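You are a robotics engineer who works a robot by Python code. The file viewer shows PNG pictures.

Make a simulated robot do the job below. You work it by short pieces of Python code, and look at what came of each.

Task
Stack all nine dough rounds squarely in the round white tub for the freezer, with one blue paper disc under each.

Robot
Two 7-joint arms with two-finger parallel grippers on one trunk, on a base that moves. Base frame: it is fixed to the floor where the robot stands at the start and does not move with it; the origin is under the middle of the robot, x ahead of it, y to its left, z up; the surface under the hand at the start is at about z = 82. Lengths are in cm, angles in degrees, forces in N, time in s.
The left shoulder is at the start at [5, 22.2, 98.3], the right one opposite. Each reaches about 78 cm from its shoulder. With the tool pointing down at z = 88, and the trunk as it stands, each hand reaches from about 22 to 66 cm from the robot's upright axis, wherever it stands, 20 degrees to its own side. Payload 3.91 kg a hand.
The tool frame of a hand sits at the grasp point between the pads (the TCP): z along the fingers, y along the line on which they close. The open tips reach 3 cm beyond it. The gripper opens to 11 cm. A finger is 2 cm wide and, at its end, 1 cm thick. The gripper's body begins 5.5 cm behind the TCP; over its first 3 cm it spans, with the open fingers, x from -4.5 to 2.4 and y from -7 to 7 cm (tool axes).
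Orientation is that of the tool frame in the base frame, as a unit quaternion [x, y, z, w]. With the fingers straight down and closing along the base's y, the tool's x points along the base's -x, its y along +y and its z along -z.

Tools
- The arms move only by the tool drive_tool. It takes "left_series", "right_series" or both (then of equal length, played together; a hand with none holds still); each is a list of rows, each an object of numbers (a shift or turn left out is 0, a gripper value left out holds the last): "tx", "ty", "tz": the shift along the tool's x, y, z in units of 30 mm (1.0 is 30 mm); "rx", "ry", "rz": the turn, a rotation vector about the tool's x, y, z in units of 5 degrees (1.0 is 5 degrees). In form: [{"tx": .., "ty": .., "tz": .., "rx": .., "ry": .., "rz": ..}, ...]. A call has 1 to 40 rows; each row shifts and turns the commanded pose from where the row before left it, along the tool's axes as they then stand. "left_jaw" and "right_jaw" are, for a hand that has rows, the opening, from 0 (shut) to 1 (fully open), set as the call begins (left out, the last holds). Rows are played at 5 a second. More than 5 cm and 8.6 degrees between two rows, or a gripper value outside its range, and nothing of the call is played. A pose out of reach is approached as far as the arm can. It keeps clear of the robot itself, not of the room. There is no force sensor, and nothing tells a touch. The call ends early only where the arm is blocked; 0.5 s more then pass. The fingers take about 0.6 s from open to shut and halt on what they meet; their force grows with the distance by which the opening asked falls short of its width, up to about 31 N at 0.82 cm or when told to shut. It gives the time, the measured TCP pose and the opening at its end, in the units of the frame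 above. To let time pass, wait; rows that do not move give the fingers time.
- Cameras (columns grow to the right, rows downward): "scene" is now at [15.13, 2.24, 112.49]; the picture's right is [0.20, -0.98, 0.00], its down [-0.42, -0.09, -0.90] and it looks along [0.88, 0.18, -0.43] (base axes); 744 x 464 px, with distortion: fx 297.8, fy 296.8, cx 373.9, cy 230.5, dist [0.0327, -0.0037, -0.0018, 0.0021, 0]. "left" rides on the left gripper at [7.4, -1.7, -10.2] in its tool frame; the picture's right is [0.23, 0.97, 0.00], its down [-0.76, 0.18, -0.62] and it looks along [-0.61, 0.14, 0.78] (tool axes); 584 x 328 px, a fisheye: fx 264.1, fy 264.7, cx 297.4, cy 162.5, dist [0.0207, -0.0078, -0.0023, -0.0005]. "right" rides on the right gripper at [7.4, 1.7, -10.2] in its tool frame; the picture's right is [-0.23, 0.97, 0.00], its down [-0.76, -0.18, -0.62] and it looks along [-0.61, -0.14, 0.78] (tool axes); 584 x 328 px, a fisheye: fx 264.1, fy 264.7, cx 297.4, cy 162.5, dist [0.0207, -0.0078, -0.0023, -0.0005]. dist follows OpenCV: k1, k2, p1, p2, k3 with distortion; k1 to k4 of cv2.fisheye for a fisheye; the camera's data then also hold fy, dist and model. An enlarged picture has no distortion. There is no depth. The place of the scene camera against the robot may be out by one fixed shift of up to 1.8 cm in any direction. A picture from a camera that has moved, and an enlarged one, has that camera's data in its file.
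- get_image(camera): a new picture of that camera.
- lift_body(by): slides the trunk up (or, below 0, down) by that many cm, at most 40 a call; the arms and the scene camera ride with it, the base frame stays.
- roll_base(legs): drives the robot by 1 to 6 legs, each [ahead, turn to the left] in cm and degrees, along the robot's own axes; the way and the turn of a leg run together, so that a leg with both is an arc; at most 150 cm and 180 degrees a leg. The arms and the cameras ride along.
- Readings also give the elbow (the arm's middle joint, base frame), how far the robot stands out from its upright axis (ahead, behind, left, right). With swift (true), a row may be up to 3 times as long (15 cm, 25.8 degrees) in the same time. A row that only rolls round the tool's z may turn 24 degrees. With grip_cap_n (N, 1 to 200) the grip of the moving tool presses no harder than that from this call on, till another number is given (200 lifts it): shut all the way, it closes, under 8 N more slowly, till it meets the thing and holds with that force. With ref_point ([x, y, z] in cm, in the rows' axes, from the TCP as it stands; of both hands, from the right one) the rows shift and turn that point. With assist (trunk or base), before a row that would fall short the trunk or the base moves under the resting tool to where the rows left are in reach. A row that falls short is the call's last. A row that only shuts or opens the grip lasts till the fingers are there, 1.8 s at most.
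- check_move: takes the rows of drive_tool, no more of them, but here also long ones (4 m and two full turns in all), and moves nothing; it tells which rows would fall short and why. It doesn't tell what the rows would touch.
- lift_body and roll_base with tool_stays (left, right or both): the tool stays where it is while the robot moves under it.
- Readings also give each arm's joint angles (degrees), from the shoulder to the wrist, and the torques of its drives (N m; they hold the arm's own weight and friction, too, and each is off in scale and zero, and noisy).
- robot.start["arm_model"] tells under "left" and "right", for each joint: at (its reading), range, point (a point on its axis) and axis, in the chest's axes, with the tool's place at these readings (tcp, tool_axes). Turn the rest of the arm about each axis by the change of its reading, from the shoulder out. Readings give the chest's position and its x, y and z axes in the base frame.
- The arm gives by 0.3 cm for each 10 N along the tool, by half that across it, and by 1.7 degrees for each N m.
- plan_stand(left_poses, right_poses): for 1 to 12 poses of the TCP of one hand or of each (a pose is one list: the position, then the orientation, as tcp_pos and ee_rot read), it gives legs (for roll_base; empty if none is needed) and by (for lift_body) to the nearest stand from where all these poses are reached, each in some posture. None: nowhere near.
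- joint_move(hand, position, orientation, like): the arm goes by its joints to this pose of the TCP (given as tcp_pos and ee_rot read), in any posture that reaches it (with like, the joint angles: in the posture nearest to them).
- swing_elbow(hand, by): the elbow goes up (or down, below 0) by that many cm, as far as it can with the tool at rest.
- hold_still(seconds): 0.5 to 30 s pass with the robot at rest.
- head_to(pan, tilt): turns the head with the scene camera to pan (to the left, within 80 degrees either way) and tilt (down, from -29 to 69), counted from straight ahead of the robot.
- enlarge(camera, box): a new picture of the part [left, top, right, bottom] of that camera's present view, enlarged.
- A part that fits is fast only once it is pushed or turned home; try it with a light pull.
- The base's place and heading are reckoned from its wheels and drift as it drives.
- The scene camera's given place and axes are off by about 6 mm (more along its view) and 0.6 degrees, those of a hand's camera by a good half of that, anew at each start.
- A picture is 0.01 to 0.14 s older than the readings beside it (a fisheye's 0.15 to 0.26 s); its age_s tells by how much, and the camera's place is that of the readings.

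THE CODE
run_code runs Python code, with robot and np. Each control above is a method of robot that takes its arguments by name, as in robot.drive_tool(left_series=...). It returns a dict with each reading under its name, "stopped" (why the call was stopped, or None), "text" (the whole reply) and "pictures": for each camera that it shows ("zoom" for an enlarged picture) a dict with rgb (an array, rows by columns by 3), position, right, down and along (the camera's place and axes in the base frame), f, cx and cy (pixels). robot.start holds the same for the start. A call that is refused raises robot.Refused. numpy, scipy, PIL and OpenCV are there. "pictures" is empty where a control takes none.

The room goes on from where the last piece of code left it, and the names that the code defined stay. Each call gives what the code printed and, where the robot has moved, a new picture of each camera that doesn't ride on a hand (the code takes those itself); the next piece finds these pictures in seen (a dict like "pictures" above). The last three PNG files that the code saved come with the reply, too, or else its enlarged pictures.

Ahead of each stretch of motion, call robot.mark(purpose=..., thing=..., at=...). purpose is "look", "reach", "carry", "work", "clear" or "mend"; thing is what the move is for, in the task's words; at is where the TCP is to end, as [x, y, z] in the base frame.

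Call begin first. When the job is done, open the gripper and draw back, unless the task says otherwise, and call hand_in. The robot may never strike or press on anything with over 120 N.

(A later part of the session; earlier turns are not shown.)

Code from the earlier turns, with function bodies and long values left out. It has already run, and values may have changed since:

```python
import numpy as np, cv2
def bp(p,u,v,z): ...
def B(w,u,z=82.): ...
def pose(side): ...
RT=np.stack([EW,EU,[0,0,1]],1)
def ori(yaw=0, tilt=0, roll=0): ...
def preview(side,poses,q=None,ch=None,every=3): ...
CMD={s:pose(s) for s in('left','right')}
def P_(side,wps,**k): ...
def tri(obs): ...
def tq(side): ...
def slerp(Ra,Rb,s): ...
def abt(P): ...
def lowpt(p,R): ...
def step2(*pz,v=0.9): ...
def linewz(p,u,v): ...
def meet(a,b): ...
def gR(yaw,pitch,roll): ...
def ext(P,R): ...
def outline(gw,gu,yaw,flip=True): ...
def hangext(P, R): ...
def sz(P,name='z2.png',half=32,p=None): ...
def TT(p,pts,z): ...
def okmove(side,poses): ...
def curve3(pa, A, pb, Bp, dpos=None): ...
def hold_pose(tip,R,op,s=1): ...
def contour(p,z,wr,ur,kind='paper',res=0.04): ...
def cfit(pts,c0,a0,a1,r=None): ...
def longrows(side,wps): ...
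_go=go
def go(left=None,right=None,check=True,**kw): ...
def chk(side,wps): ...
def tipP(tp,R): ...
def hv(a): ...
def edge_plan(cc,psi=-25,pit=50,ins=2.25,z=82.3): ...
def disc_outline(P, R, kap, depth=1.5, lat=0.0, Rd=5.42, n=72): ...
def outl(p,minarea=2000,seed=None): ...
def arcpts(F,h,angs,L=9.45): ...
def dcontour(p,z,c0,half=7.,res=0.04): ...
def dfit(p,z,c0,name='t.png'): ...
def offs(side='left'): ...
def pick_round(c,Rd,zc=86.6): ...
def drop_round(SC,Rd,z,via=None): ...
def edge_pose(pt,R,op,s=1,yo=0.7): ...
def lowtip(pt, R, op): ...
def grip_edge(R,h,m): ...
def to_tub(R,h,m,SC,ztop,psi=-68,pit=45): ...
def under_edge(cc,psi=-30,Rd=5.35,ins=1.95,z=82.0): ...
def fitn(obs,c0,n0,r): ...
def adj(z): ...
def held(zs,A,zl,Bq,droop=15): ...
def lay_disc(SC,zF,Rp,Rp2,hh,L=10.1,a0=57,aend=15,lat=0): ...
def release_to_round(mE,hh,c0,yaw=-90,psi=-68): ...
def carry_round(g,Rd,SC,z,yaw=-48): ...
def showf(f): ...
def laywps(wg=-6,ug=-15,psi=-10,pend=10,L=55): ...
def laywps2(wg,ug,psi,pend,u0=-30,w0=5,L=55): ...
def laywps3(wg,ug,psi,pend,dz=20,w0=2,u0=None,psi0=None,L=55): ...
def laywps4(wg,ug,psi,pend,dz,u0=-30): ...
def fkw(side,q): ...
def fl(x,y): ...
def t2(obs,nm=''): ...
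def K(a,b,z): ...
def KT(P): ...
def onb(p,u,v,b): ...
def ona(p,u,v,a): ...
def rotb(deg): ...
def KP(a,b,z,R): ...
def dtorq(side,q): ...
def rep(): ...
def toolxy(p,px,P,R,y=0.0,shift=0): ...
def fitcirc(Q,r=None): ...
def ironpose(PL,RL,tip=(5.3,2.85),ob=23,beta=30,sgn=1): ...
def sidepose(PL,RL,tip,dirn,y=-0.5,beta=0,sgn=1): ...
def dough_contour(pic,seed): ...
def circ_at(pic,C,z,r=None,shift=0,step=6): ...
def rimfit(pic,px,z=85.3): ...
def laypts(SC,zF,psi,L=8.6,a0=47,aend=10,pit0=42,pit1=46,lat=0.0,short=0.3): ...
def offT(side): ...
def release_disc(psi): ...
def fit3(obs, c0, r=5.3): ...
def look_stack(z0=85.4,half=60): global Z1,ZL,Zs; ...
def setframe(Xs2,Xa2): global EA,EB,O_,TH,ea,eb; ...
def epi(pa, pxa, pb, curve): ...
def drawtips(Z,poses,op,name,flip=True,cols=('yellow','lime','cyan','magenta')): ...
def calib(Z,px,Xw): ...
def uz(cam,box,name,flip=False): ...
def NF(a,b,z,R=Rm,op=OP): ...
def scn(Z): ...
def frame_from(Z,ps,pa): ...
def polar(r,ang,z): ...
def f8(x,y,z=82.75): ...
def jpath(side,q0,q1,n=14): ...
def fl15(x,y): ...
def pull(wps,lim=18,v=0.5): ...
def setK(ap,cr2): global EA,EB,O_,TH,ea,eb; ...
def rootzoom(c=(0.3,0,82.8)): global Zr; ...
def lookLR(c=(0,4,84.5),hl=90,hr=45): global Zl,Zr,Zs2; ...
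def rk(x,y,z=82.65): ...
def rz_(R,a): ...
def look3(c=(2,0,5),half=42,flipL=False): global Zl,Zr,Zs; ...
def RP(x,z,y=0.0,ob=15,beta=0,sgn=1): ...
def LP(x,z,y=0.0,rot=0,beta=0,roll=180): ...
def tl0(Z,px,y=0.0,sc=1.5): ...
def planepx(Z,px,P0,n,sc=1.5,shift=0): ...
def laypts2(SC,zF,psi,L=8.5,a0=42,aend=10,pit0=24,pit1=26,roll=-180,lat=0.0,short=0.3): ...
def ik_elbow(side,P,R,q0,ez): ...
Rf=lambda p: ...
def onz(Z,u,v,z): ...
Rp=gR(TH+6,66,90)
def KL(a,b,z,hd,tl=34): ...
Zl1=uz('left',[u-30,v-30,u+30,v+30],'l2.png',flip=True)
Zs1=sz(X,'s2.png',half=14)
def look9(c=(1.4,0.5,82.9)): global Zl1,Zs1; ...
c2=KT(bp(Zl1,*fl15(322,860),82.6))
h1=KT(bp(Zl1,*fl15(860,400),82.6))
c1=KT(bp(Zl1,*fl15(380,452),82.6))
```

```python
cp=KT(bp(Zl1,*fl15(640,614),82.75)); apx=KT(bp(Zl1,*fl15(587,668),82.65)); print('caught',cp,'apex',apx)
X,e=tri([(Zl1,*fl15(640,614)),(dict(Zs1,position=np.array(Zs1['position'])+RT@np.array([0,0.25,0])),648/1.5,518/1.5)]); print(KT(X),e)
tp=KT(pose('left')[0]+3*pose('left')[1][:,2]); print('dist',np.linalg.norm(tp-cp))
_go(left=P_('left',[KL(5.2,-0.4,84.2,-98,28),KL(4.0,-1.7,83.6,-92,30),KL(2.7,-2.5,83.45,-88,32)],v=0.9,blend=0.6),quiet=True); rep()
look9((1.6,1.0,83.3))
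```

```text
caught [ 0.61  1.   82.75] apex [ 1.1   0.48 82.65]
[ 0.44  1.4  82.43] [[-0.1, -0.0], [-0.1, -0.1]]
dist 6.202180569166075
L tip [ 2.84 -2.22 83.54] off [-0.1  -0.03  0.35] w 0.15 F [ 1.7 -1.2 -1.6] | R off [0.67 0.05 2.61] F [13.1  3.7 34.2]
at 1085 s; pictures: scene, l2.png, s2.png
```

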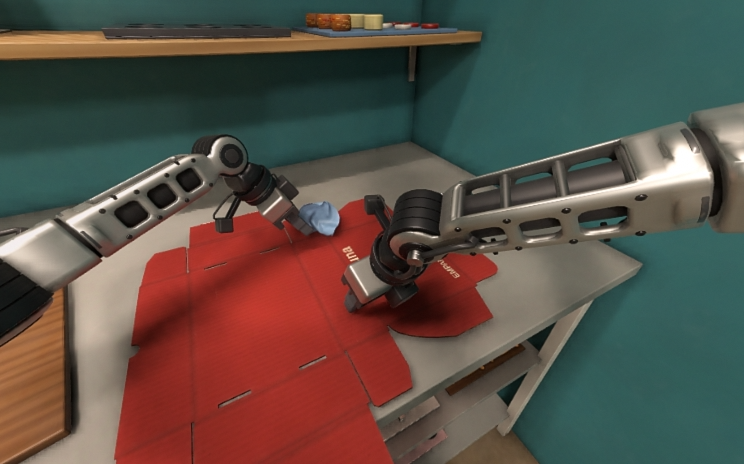

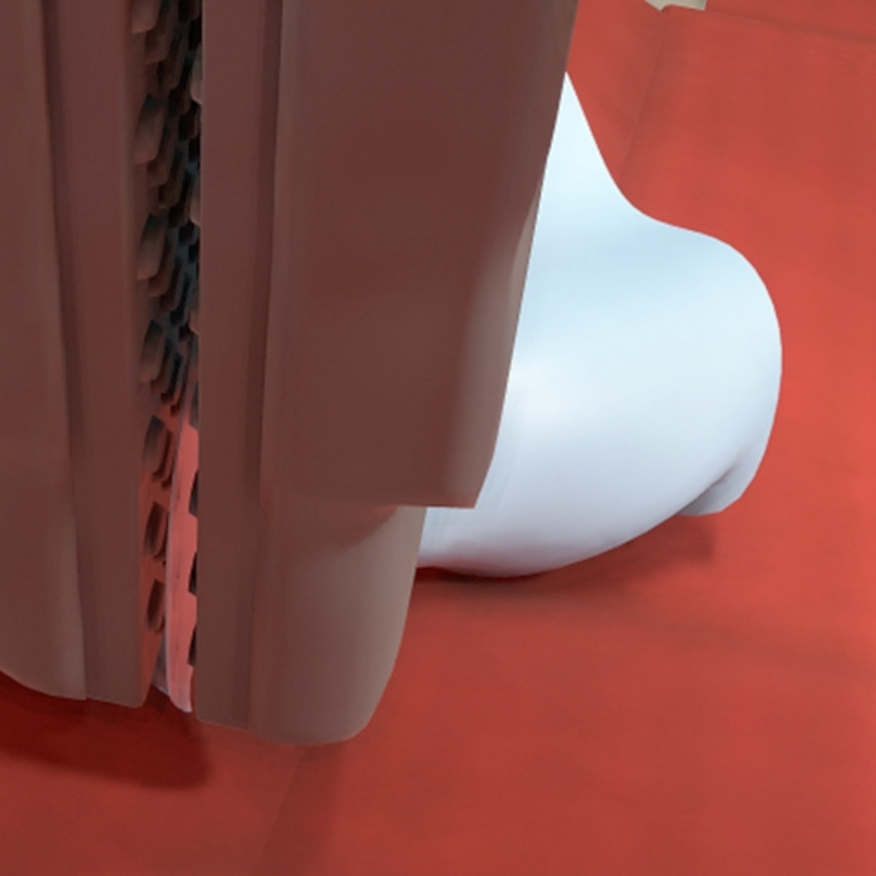

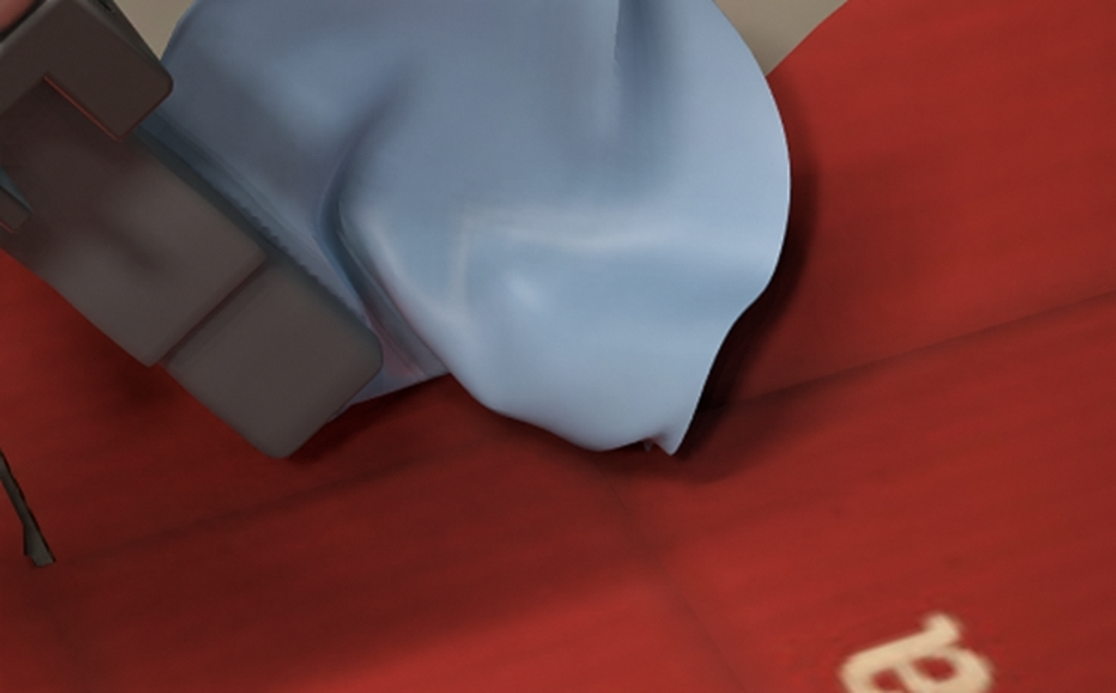

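```python
pull([KL(3.6,-3.3,83.45,-88,32),KL(4.0,-3.9,83.45,-88,32),KL(4.4,-4.5,83.45,-88,32),KL(4.8,-5.0,83.45,-88,32)],lim=16,v=0.6)
look9((1.6,-0.3,83.3))
```

```text
L tip [ 3.76 -2.99 83.43] off [-0.07 -0.06  0.24] w 0.15 F [-0.1 -0.4 -0.6] | R off [0.66 0.06 2.61] F [11.9  3.7 34.8]
L tip [ 4.03 -3.66 83.44] off [-0.21 -0.    0.25] w 0.15 F [-1.6 -2.6 -0.9] | R off [0.66 0.06 2.61] F [ 9.8  4.1 36.5]
L tip [ 4.34 -3.96 83.31] off [-0.27 -0.29  0.11] w 0.15 F [-3.  -6.6 -2.5] | R off [0.66 0.02 2.45] F [12.8  5.2 35.6]
L tip [ 4.58 -4.3  83.23] off [-0.42 -0.45  0.03] w 0.15 F [-3.9 -8.  -3.2] | R off [ 0.66 -0.08  2.47] F [12.9  6.1 35.6]
at 1089 s; pictures: scene, l2.png, s2.png
```

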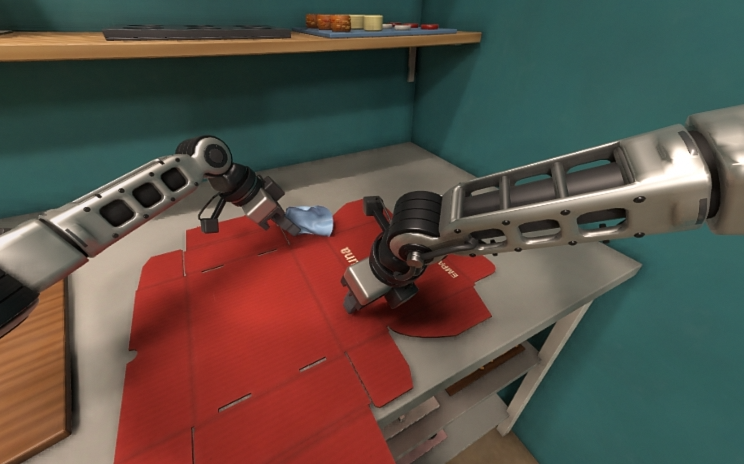

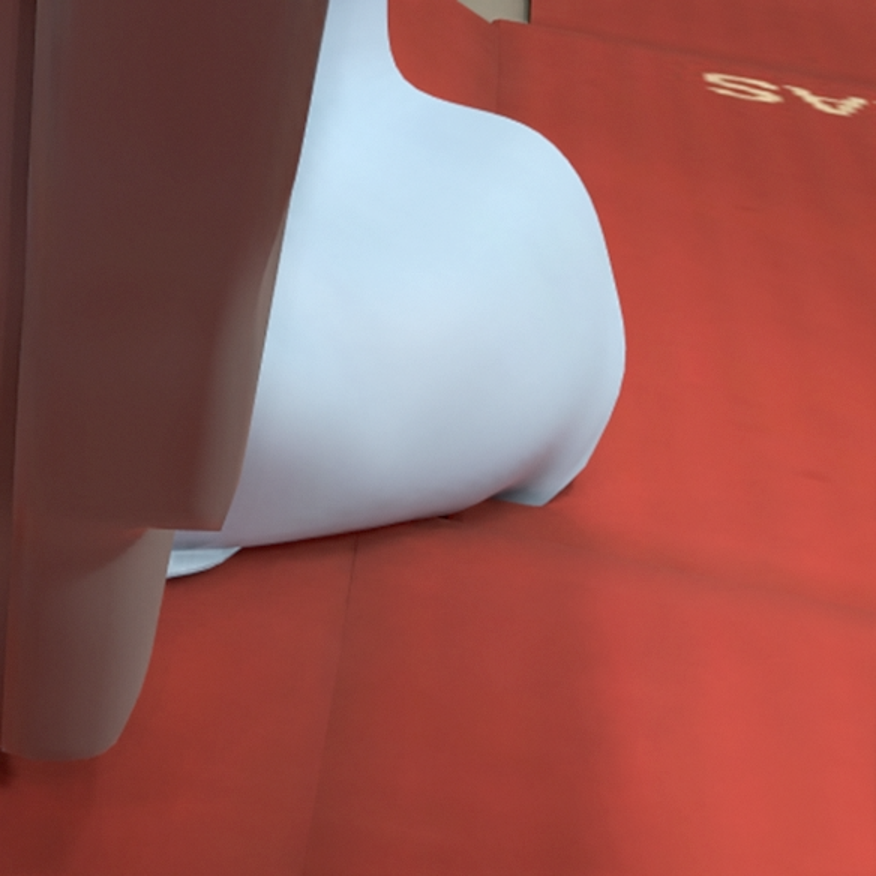

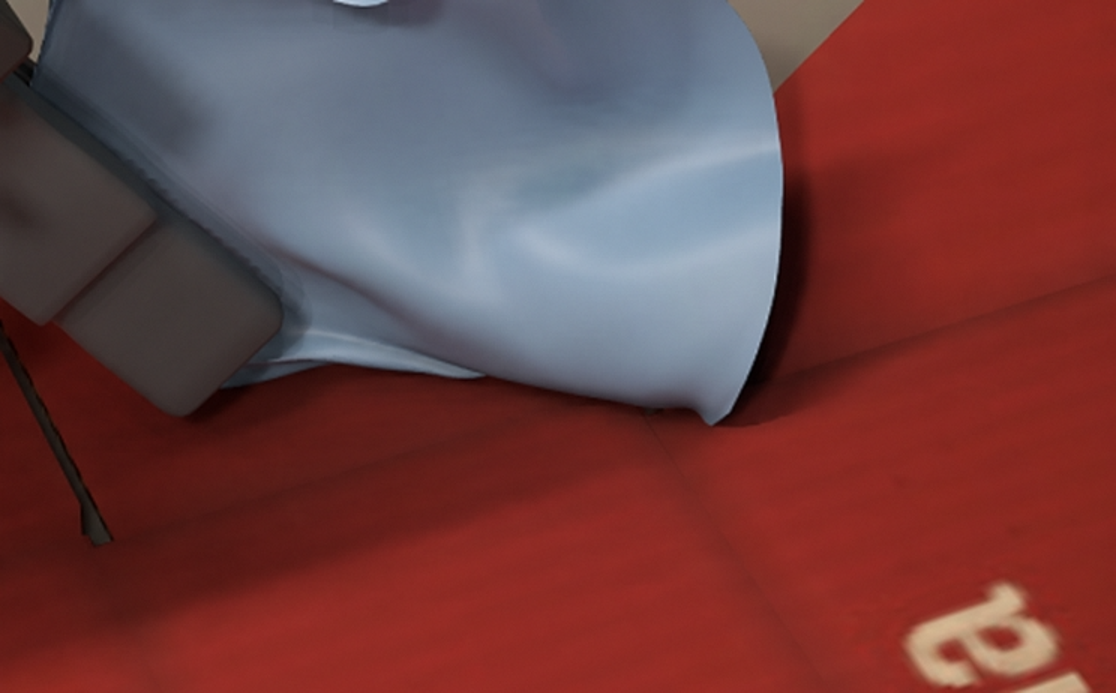

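```python
Rp2=gR(-4,64,90)
print(chk('right',P_('right',[KP(-18.5,0,84.3,Rp),KP(-9.5,11.5,84.3,Rp2),KP(-9.5,11.5,80.3,Rp2)],v=3)))
_go(left=P_('left',[KL(4.2,-3.4,83.45,-88,32)],v=1.0),quiet=True)
robot.mark(purpose='work',thing='carton blank (hold it down)',at=KP(-9.5,11.5,83,Rp2)[0].tolist())
_go(right=P_('right',[KP(-18.5,0,84.6,Rp),KP(-9.5,11.5,84.6,Rp2),KP(-9.5,11.5,83.4,Rp2)],v=2.5,blend=1.0),quiet=True)
T0r=tq('right'); T0l=tq('left')
_go(right=P_('right',[KP(-9.5,11.5,80.3,Rp2)],v=1.2),quiet=True); rep()
look9((1.6,-0.3,83.3))
```

```text
every row is in reach
L tip [ 4.26 -3.34 83.34] off [-0.2   0.18  0.15] w 0.15 F [ 0.4  0.9 -0.4] | R off [-0.1   0.16  2.35] F [-0.2  2.3 28.5]
at 1096 s; pictures: scene, l2.png, s2.png
```

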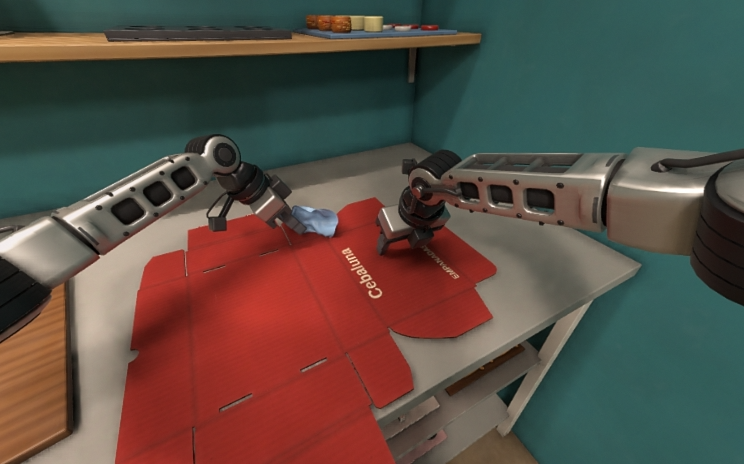

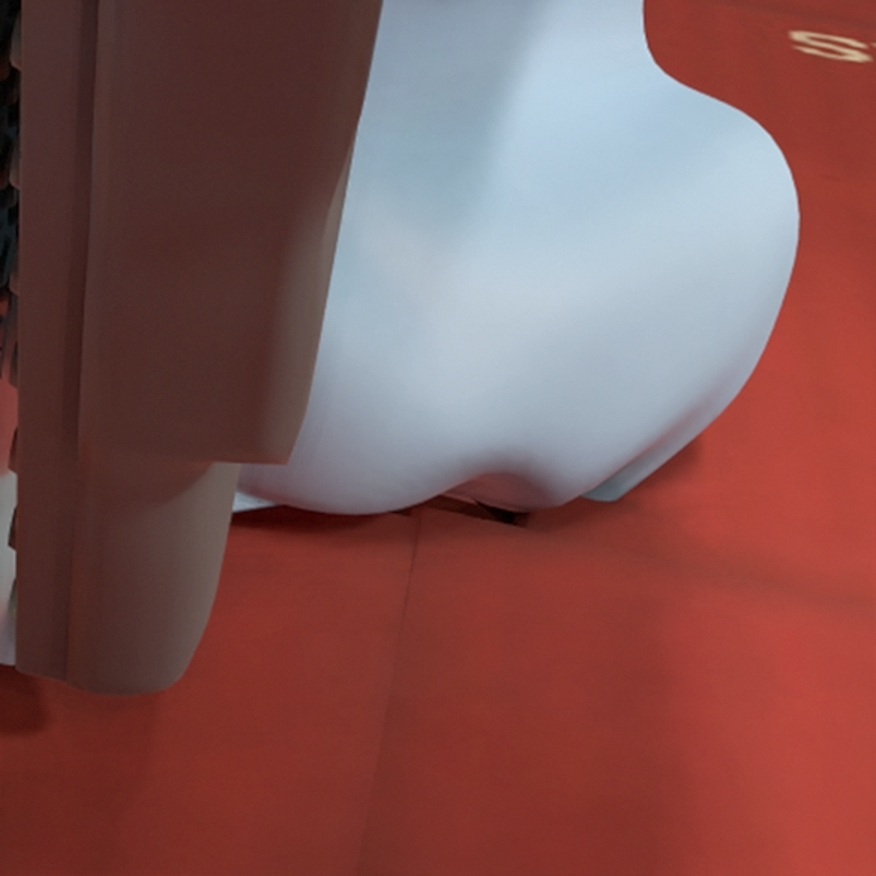

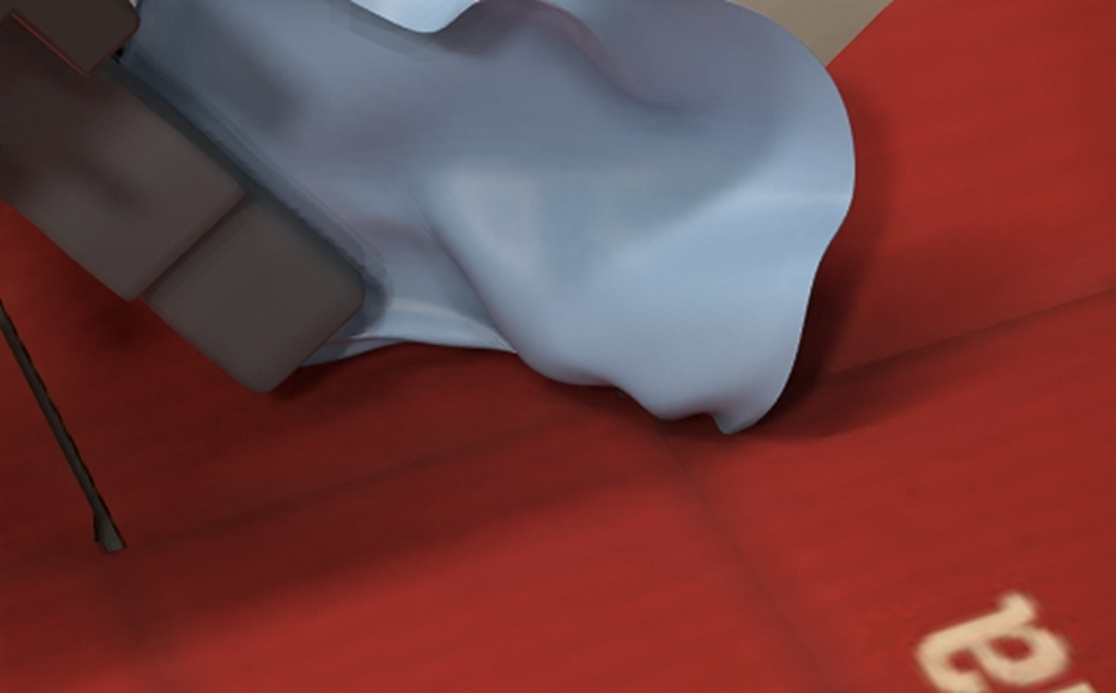

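```python
print('apex',KT(bp(Zl1,*fl15(525,525),82.6)).round(2),'caught',KT(bp(Zl1,*fl15(582,497),82.6)).round(2),KT(bp(Zl1,*fl15(615,500),82.6)).round(2))
pull([KL(4.0,-4.5,83.4,-88,32),KL(4.2,-5.1,83.4,-88,32),KL(4.5,-5.6,83.4,-88,32),KL(4.8,-6.1,83.4,-88,32)],lim=22,v=0.6)
look9((1.4,-0.3,83.3))
```

```text
apex [ 0.71 -0.18 82.6 ] caught [ 0.3   0.48 82.6 ] [ 0.05  0.54 82.6 ]
L tip [ 3.84 -4.31 83.46] off [-0.41  0.05  0.31] w 0.15 F [-1.4 -3.3 -0.6] | R off [-0.09  0.16  2.35] F [-0.   2.3 27.6]
L tip [ 3.87 -4.46 83.24] off [-0.54 -0.39  0.08] w 0.15 F [-4.6 -8.1 -1.4] | R off [-0.1   0.15  2.35] F [ 0.3  3.  27.7]
L tip [ 4.27 -4.83 83.26] off [-0.43 -0.52  0.1 ] w 0.15 F [-6.9 -8.9 -2.1] | R off [0.11 0.23 2.39] F [ 7.3  3.5 26.2]
L tip [ 4.31 -5.43 83.15] off [-0.69 -0.43  0.  ] w 0.15 F [ -5.5 -10.5  -2.7] | R off [0.24 0.26 2.29] F [ 9.1  3.8 26.2]
at 1099 s; pictures: scene, l2.png, s2.png
```

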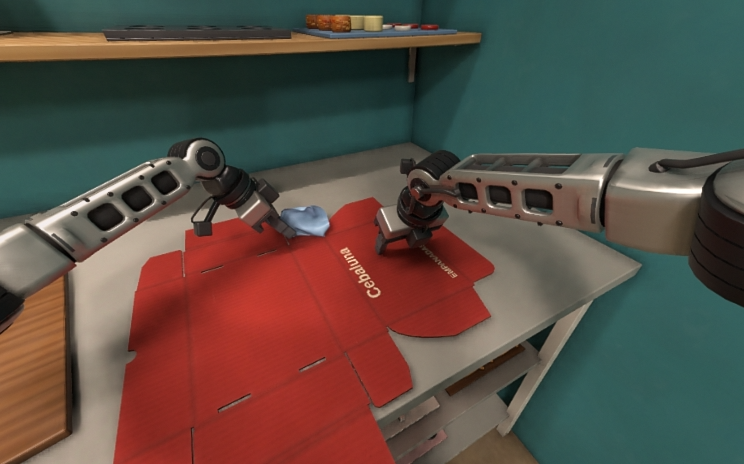

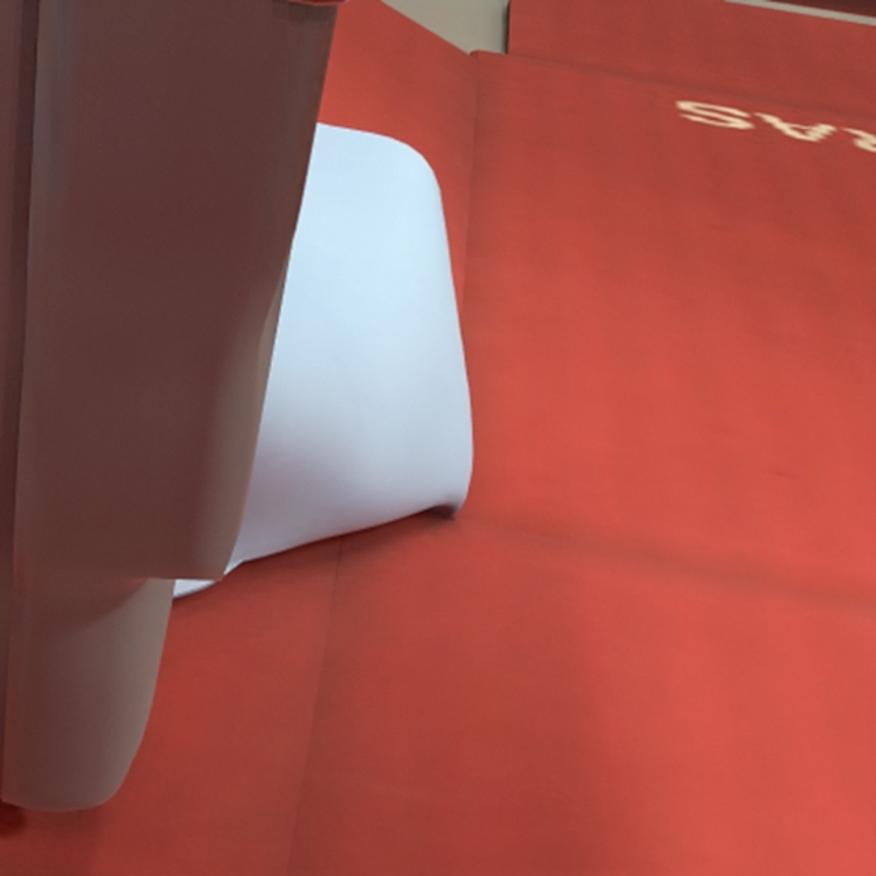

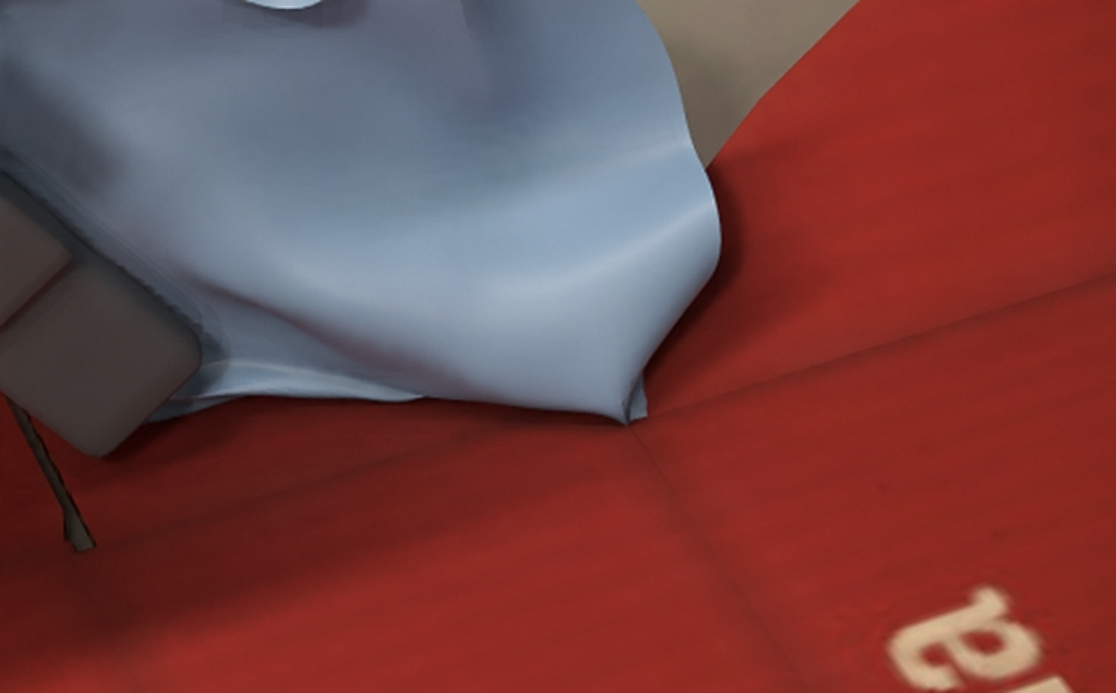

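```python
_go(left=P_('left',[KL(5.2,-3.9,83.6,-90,32),KL(6.4,-1.9,83.8,-92,32),KL(6.8,-0.8,84.0,-94,32)],v=0.9,blend=0.6),quiet=True); rep()
pull([KL(7.5,-0.5,84.1,-94,32),KL(8.2,-0.3,84.2,-94,32),KL(8.9,-0.1,84.4,-94,32)],lim=18,v=0.6)
look9((2.5,0,83.3))
```

```text
L tip [ 6.77 -0.57 83.92] off [-0.26 -0.    0.18] w 0.15 F [-5.1  2.8 -3.6] | R off [0.24 0.26 2.29] F [ 9.3  3.3 25.2]
L tip [ 7.62 -0.24 83.86] off [-0.13 -0.01  0.01] w 0.15 F [ 0.2  2.1 -1.9] | R off [0.24 0.26 2.29] F [ 8.5  3.5 25.6]
L tip [ 8.16 -0.03 84.09] off [-0.28 -0.03  0.14] w 0.15 F [ 0.8  2.  -2.3] | R off [0.24 0.26 2.29] F [ 8.4  3.6 26. ]
L tip [ 9.03  0.03 84.31] off [-0.11  0.11  0.17] w 0.15 F [ 1.8  1.7 -2.9] | R off [0.24 0.26 2.29] F [ 8.   3.6 26.3]
at 1105 s; pictures: scene, l2.png, s2.png
```

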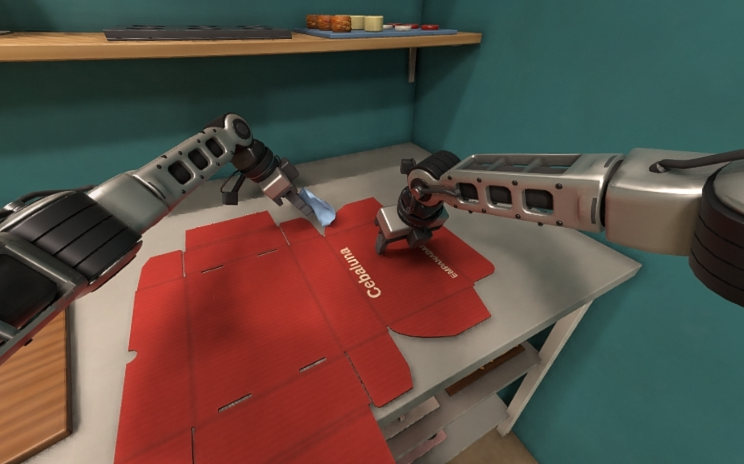

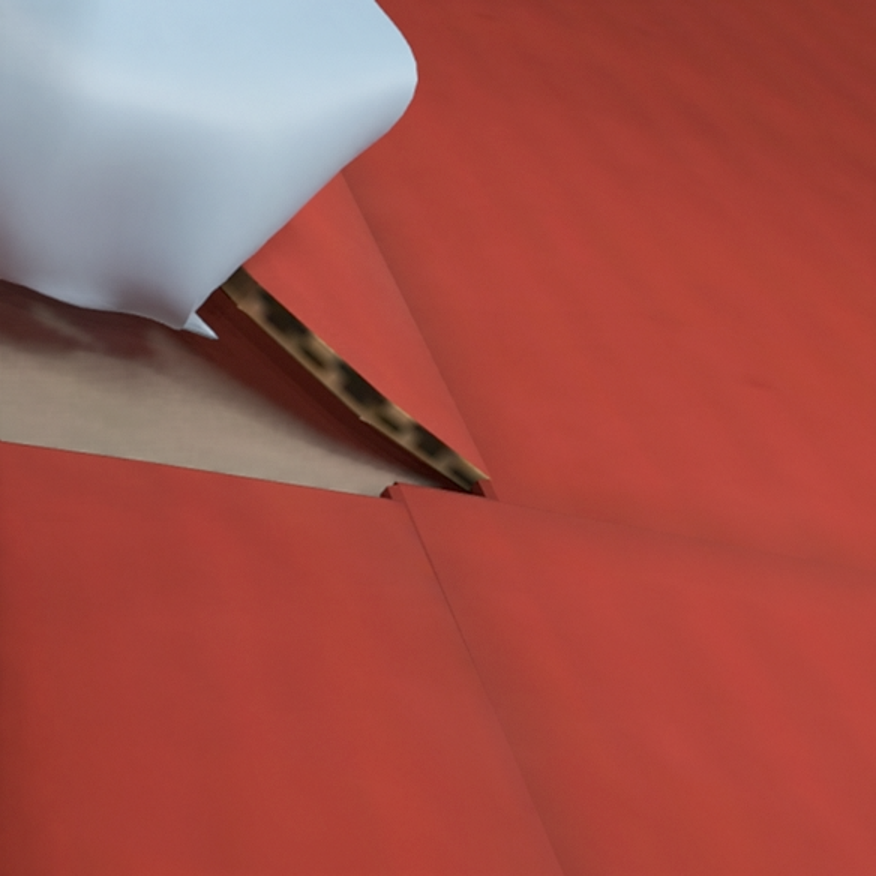

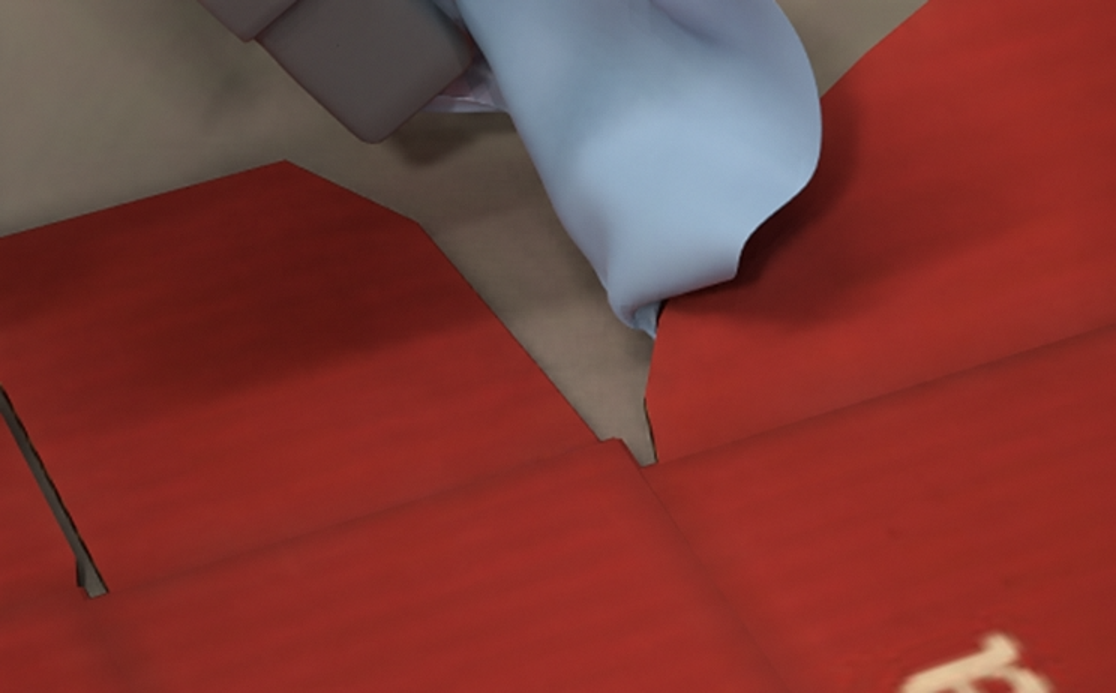

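```python
pull([KL(8.8,-1.5,85.6,-94,33),KL(7.5,-2.5,89,-96,35)],lim=12,v=1.2)
look9((4,0,86))
```

```text
L tip [ 8.91 -1.15 85.55] off [-0.14 -0.1   0.21] w 0.15 F [ 1.8  0.7 -2.1] | R off [0.25 0.26 2.29] F [ 8.2  3.7 26. ]
L tip [ 7.62 -2.26 88.92] off [-0.11  0.    0.18] w 0.15 F [ 0.8  2.2 -1.4] | R off [0.25 0.26 2.29] F [ 8.1  3.7 26.5]
at 1107 s; pictures: scene, l2.png, s2.png
```

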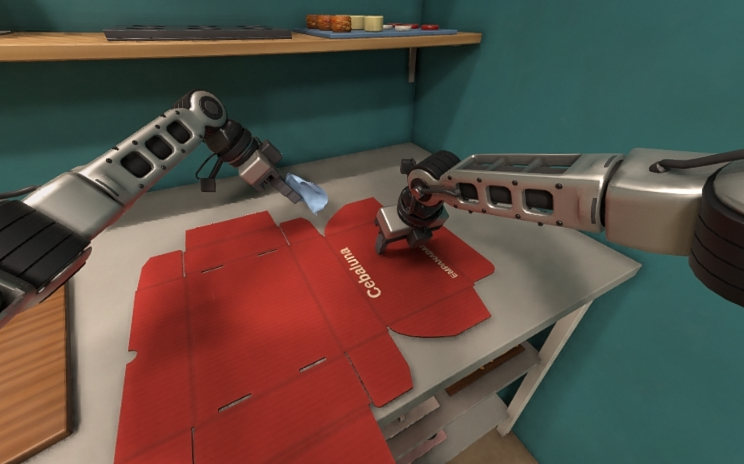

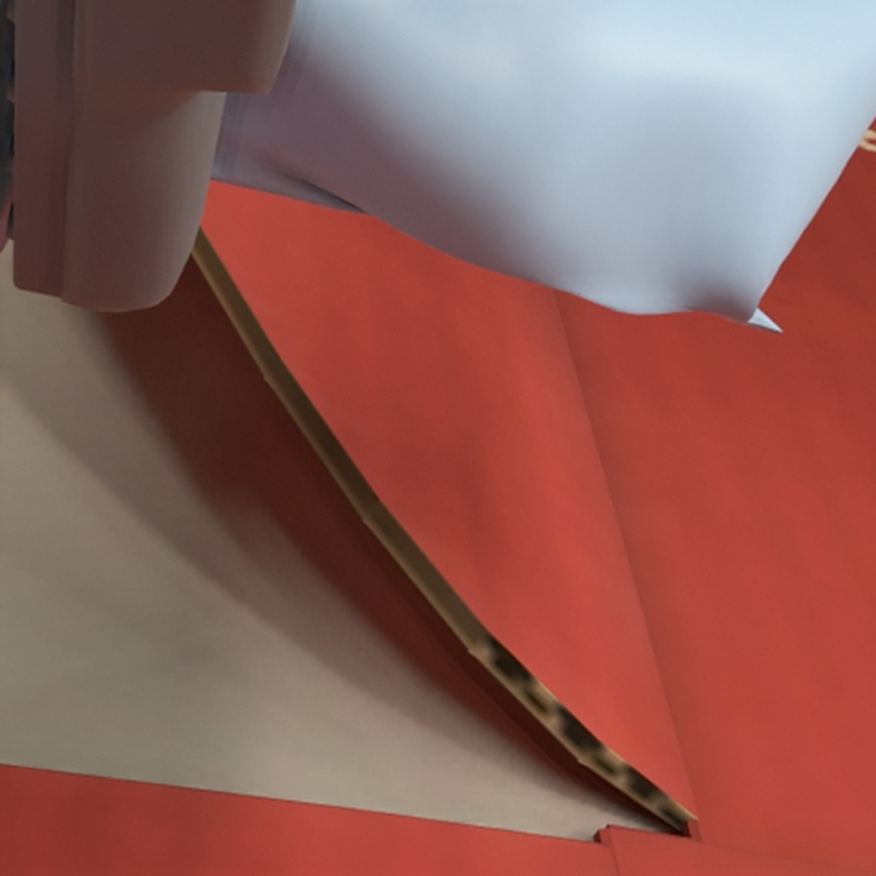

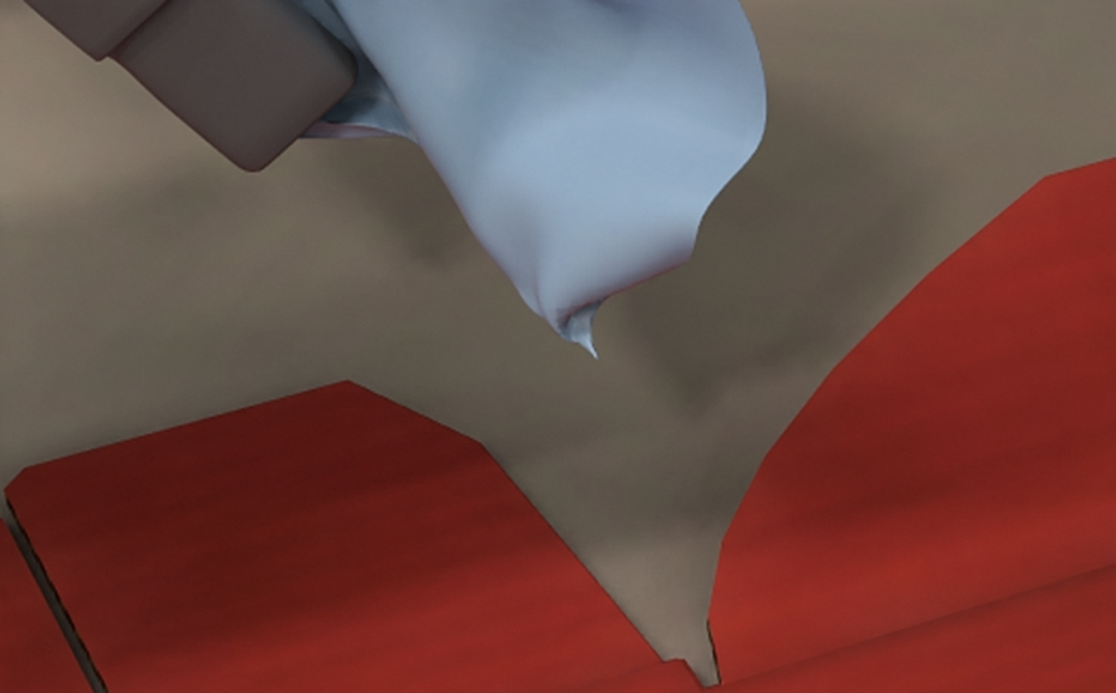

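```python
RL=ori(-120,45); PL=B(19.5,-21,101)
robot.mark(purpose='mend',thing='blue paper disc',at=PL.tolist())
CMD['right']=pose('right')[0]*0+CMD['right'][0],CMD['right'][1]
wr=[KP(-10,11.7,86,Rp2),(B(17,-35,100),slerp(Rp2,RP(-10.5,6,0,10)[1],0.6)),RP(-10.5,6,0,10)]
pr=P_('right',wr,v=3,blend=2.5)
wl=[(B(36,-15,97),slerp(CMD['left'][1],RL,0.4)),(PL,RL)]
pl=[CMD['left']]*3+P_('left',wl,v=3,blend=3,n=len(pr)-1)
preview('right',pr,every=4); preview('left',pl,every=4)
go(left=pl,right=pr,rj=5)
look3(c=(-1,0,5))
```

```text
0 [ 24.8 -34.   83.9] [  93.   -3. -114.   52.  -81.   48.   19.] 0.0 elbow [-11. -37. 109.]
4 [ 21.4 -34.5  93.2] [ 100.   12. -105.   69.  -75.   49.    4.] 0.0 elbow [-17. -43. 113.]
8 [ 16.3 -34.7 100.9] [ 96.  26. -87.  76. -59.  59. -33.] 0.0 elbow [-22. -47. 111.]
12 [ 12.4 -33.2 105.9] [ 92.  28. -76.  74. -47.  72. -56.] 0.0 elbow [-23. -47. 110.]
0 [ 43.  -17.9  91.2] [ 71.  37. -47.  50.  84. -80. -50.] 0.0 elbow [ 22.  11. 101.]
4 [ 40.7 -17.   93.1] [ 69.  42. -45.  59.  87. -83. -48.] 0.0 elbow [ 22.  13. 101.]
8 [ 32.1 -16.4  97.9] [ 65.  49. -41.  81.  96. -86. -41.] 0.0 elbow [ 22.  17. 101.]
12 [ 22.3 -20.  100.3] [ 64.  46. -41.  96.  99. -84. -33.] 0.0 elbow [ 22.  16. 100.]
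14 [ 19.5 -21.  101. ] [ 64.  44. -41.  99.  99. -84. -31.] 0.0 elbow [ 22.  15. 100.]
left wuz [ 19.24 -20.93 101.17] off [-0.26  0.07  0.17] rot [-0.1 -0.   0. ] w 0.15 q [66.0, 45.0, -43.0, 100.0, 101.0, -82.0, -30.0] elb [ 22.  15. 100.]
right wuz [ 12.35 -33.16 105.77] off [-0.09  0.07 -0.13] rot [-0.2 -0.1 -0. ] w 5.05 q [93.0, 29.0, -77.0, 75.0, -47.0, 71.0, -56.0] elb [-23. -48. 109.]
t 1111.4 stopped None
at 1111 s; pictures: scene, s.png, l.png, r.png
```

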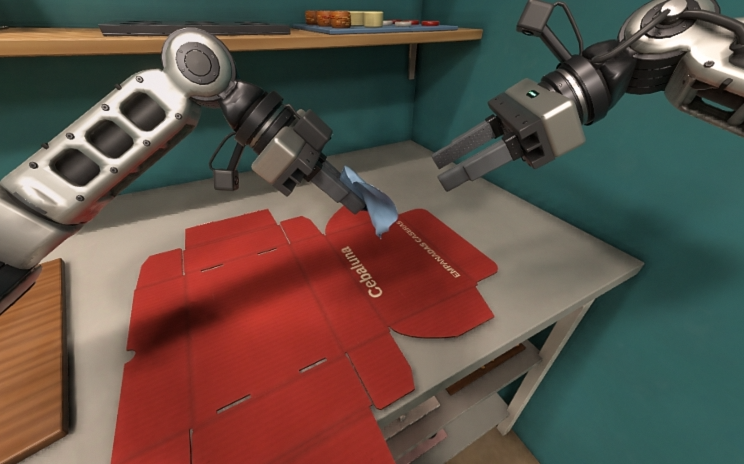

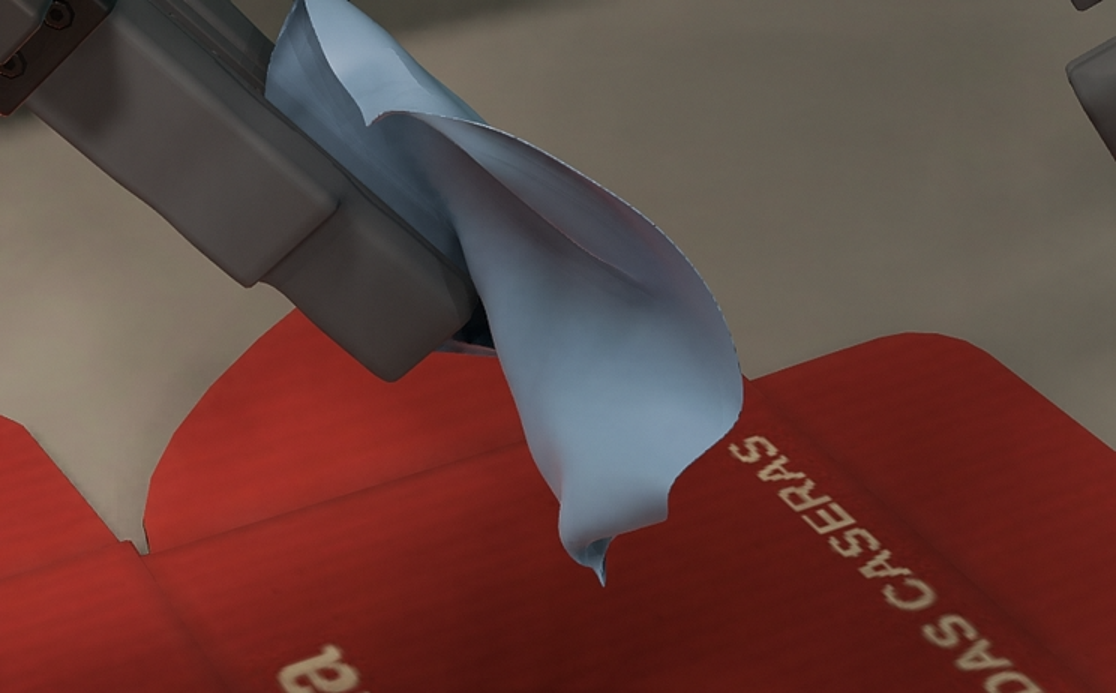

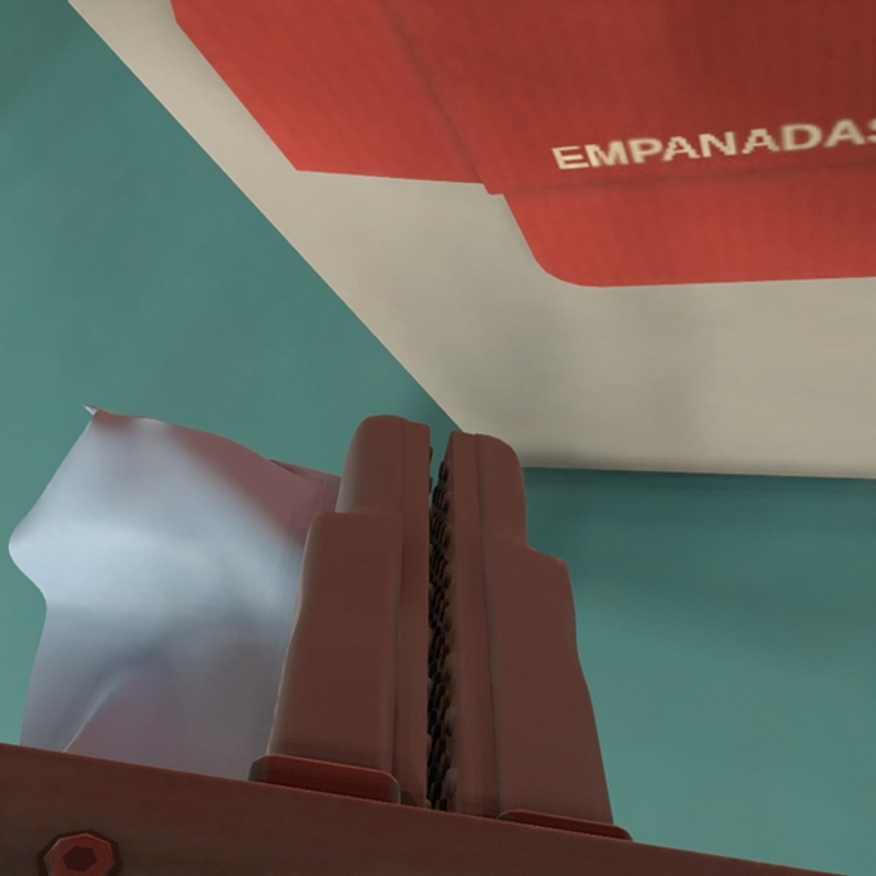

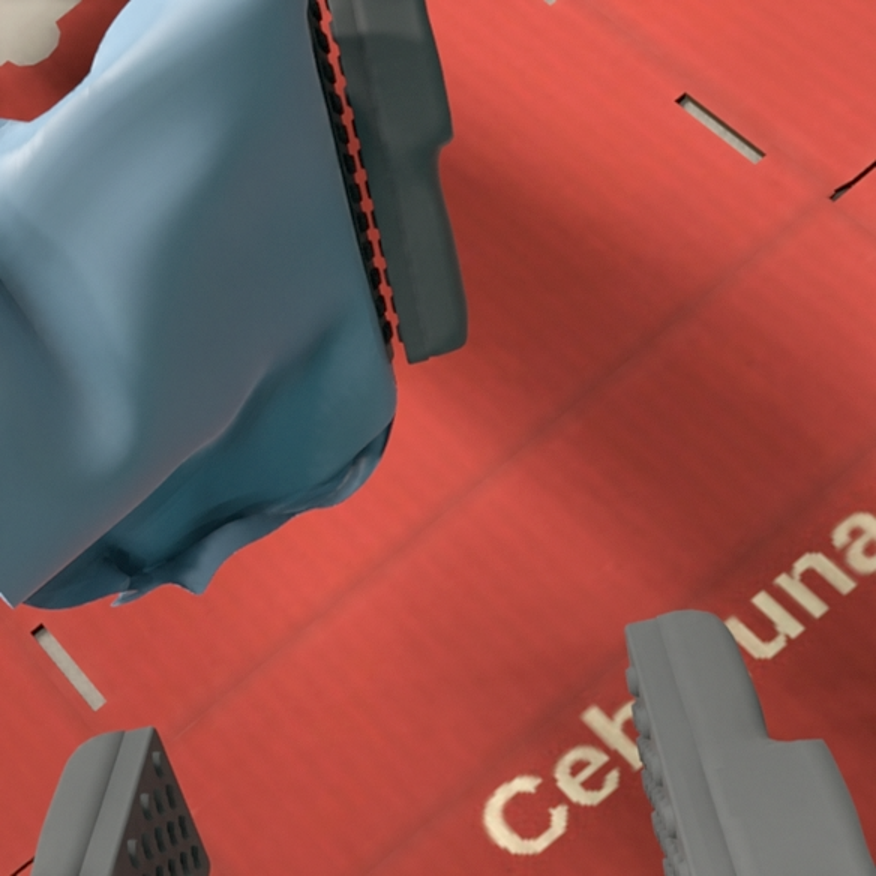

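```python
look3(c=(-2.0,-2.8,2.0),half=52)
```

```text
at 1111 s; pictures: s.png, l.png, r.png
```

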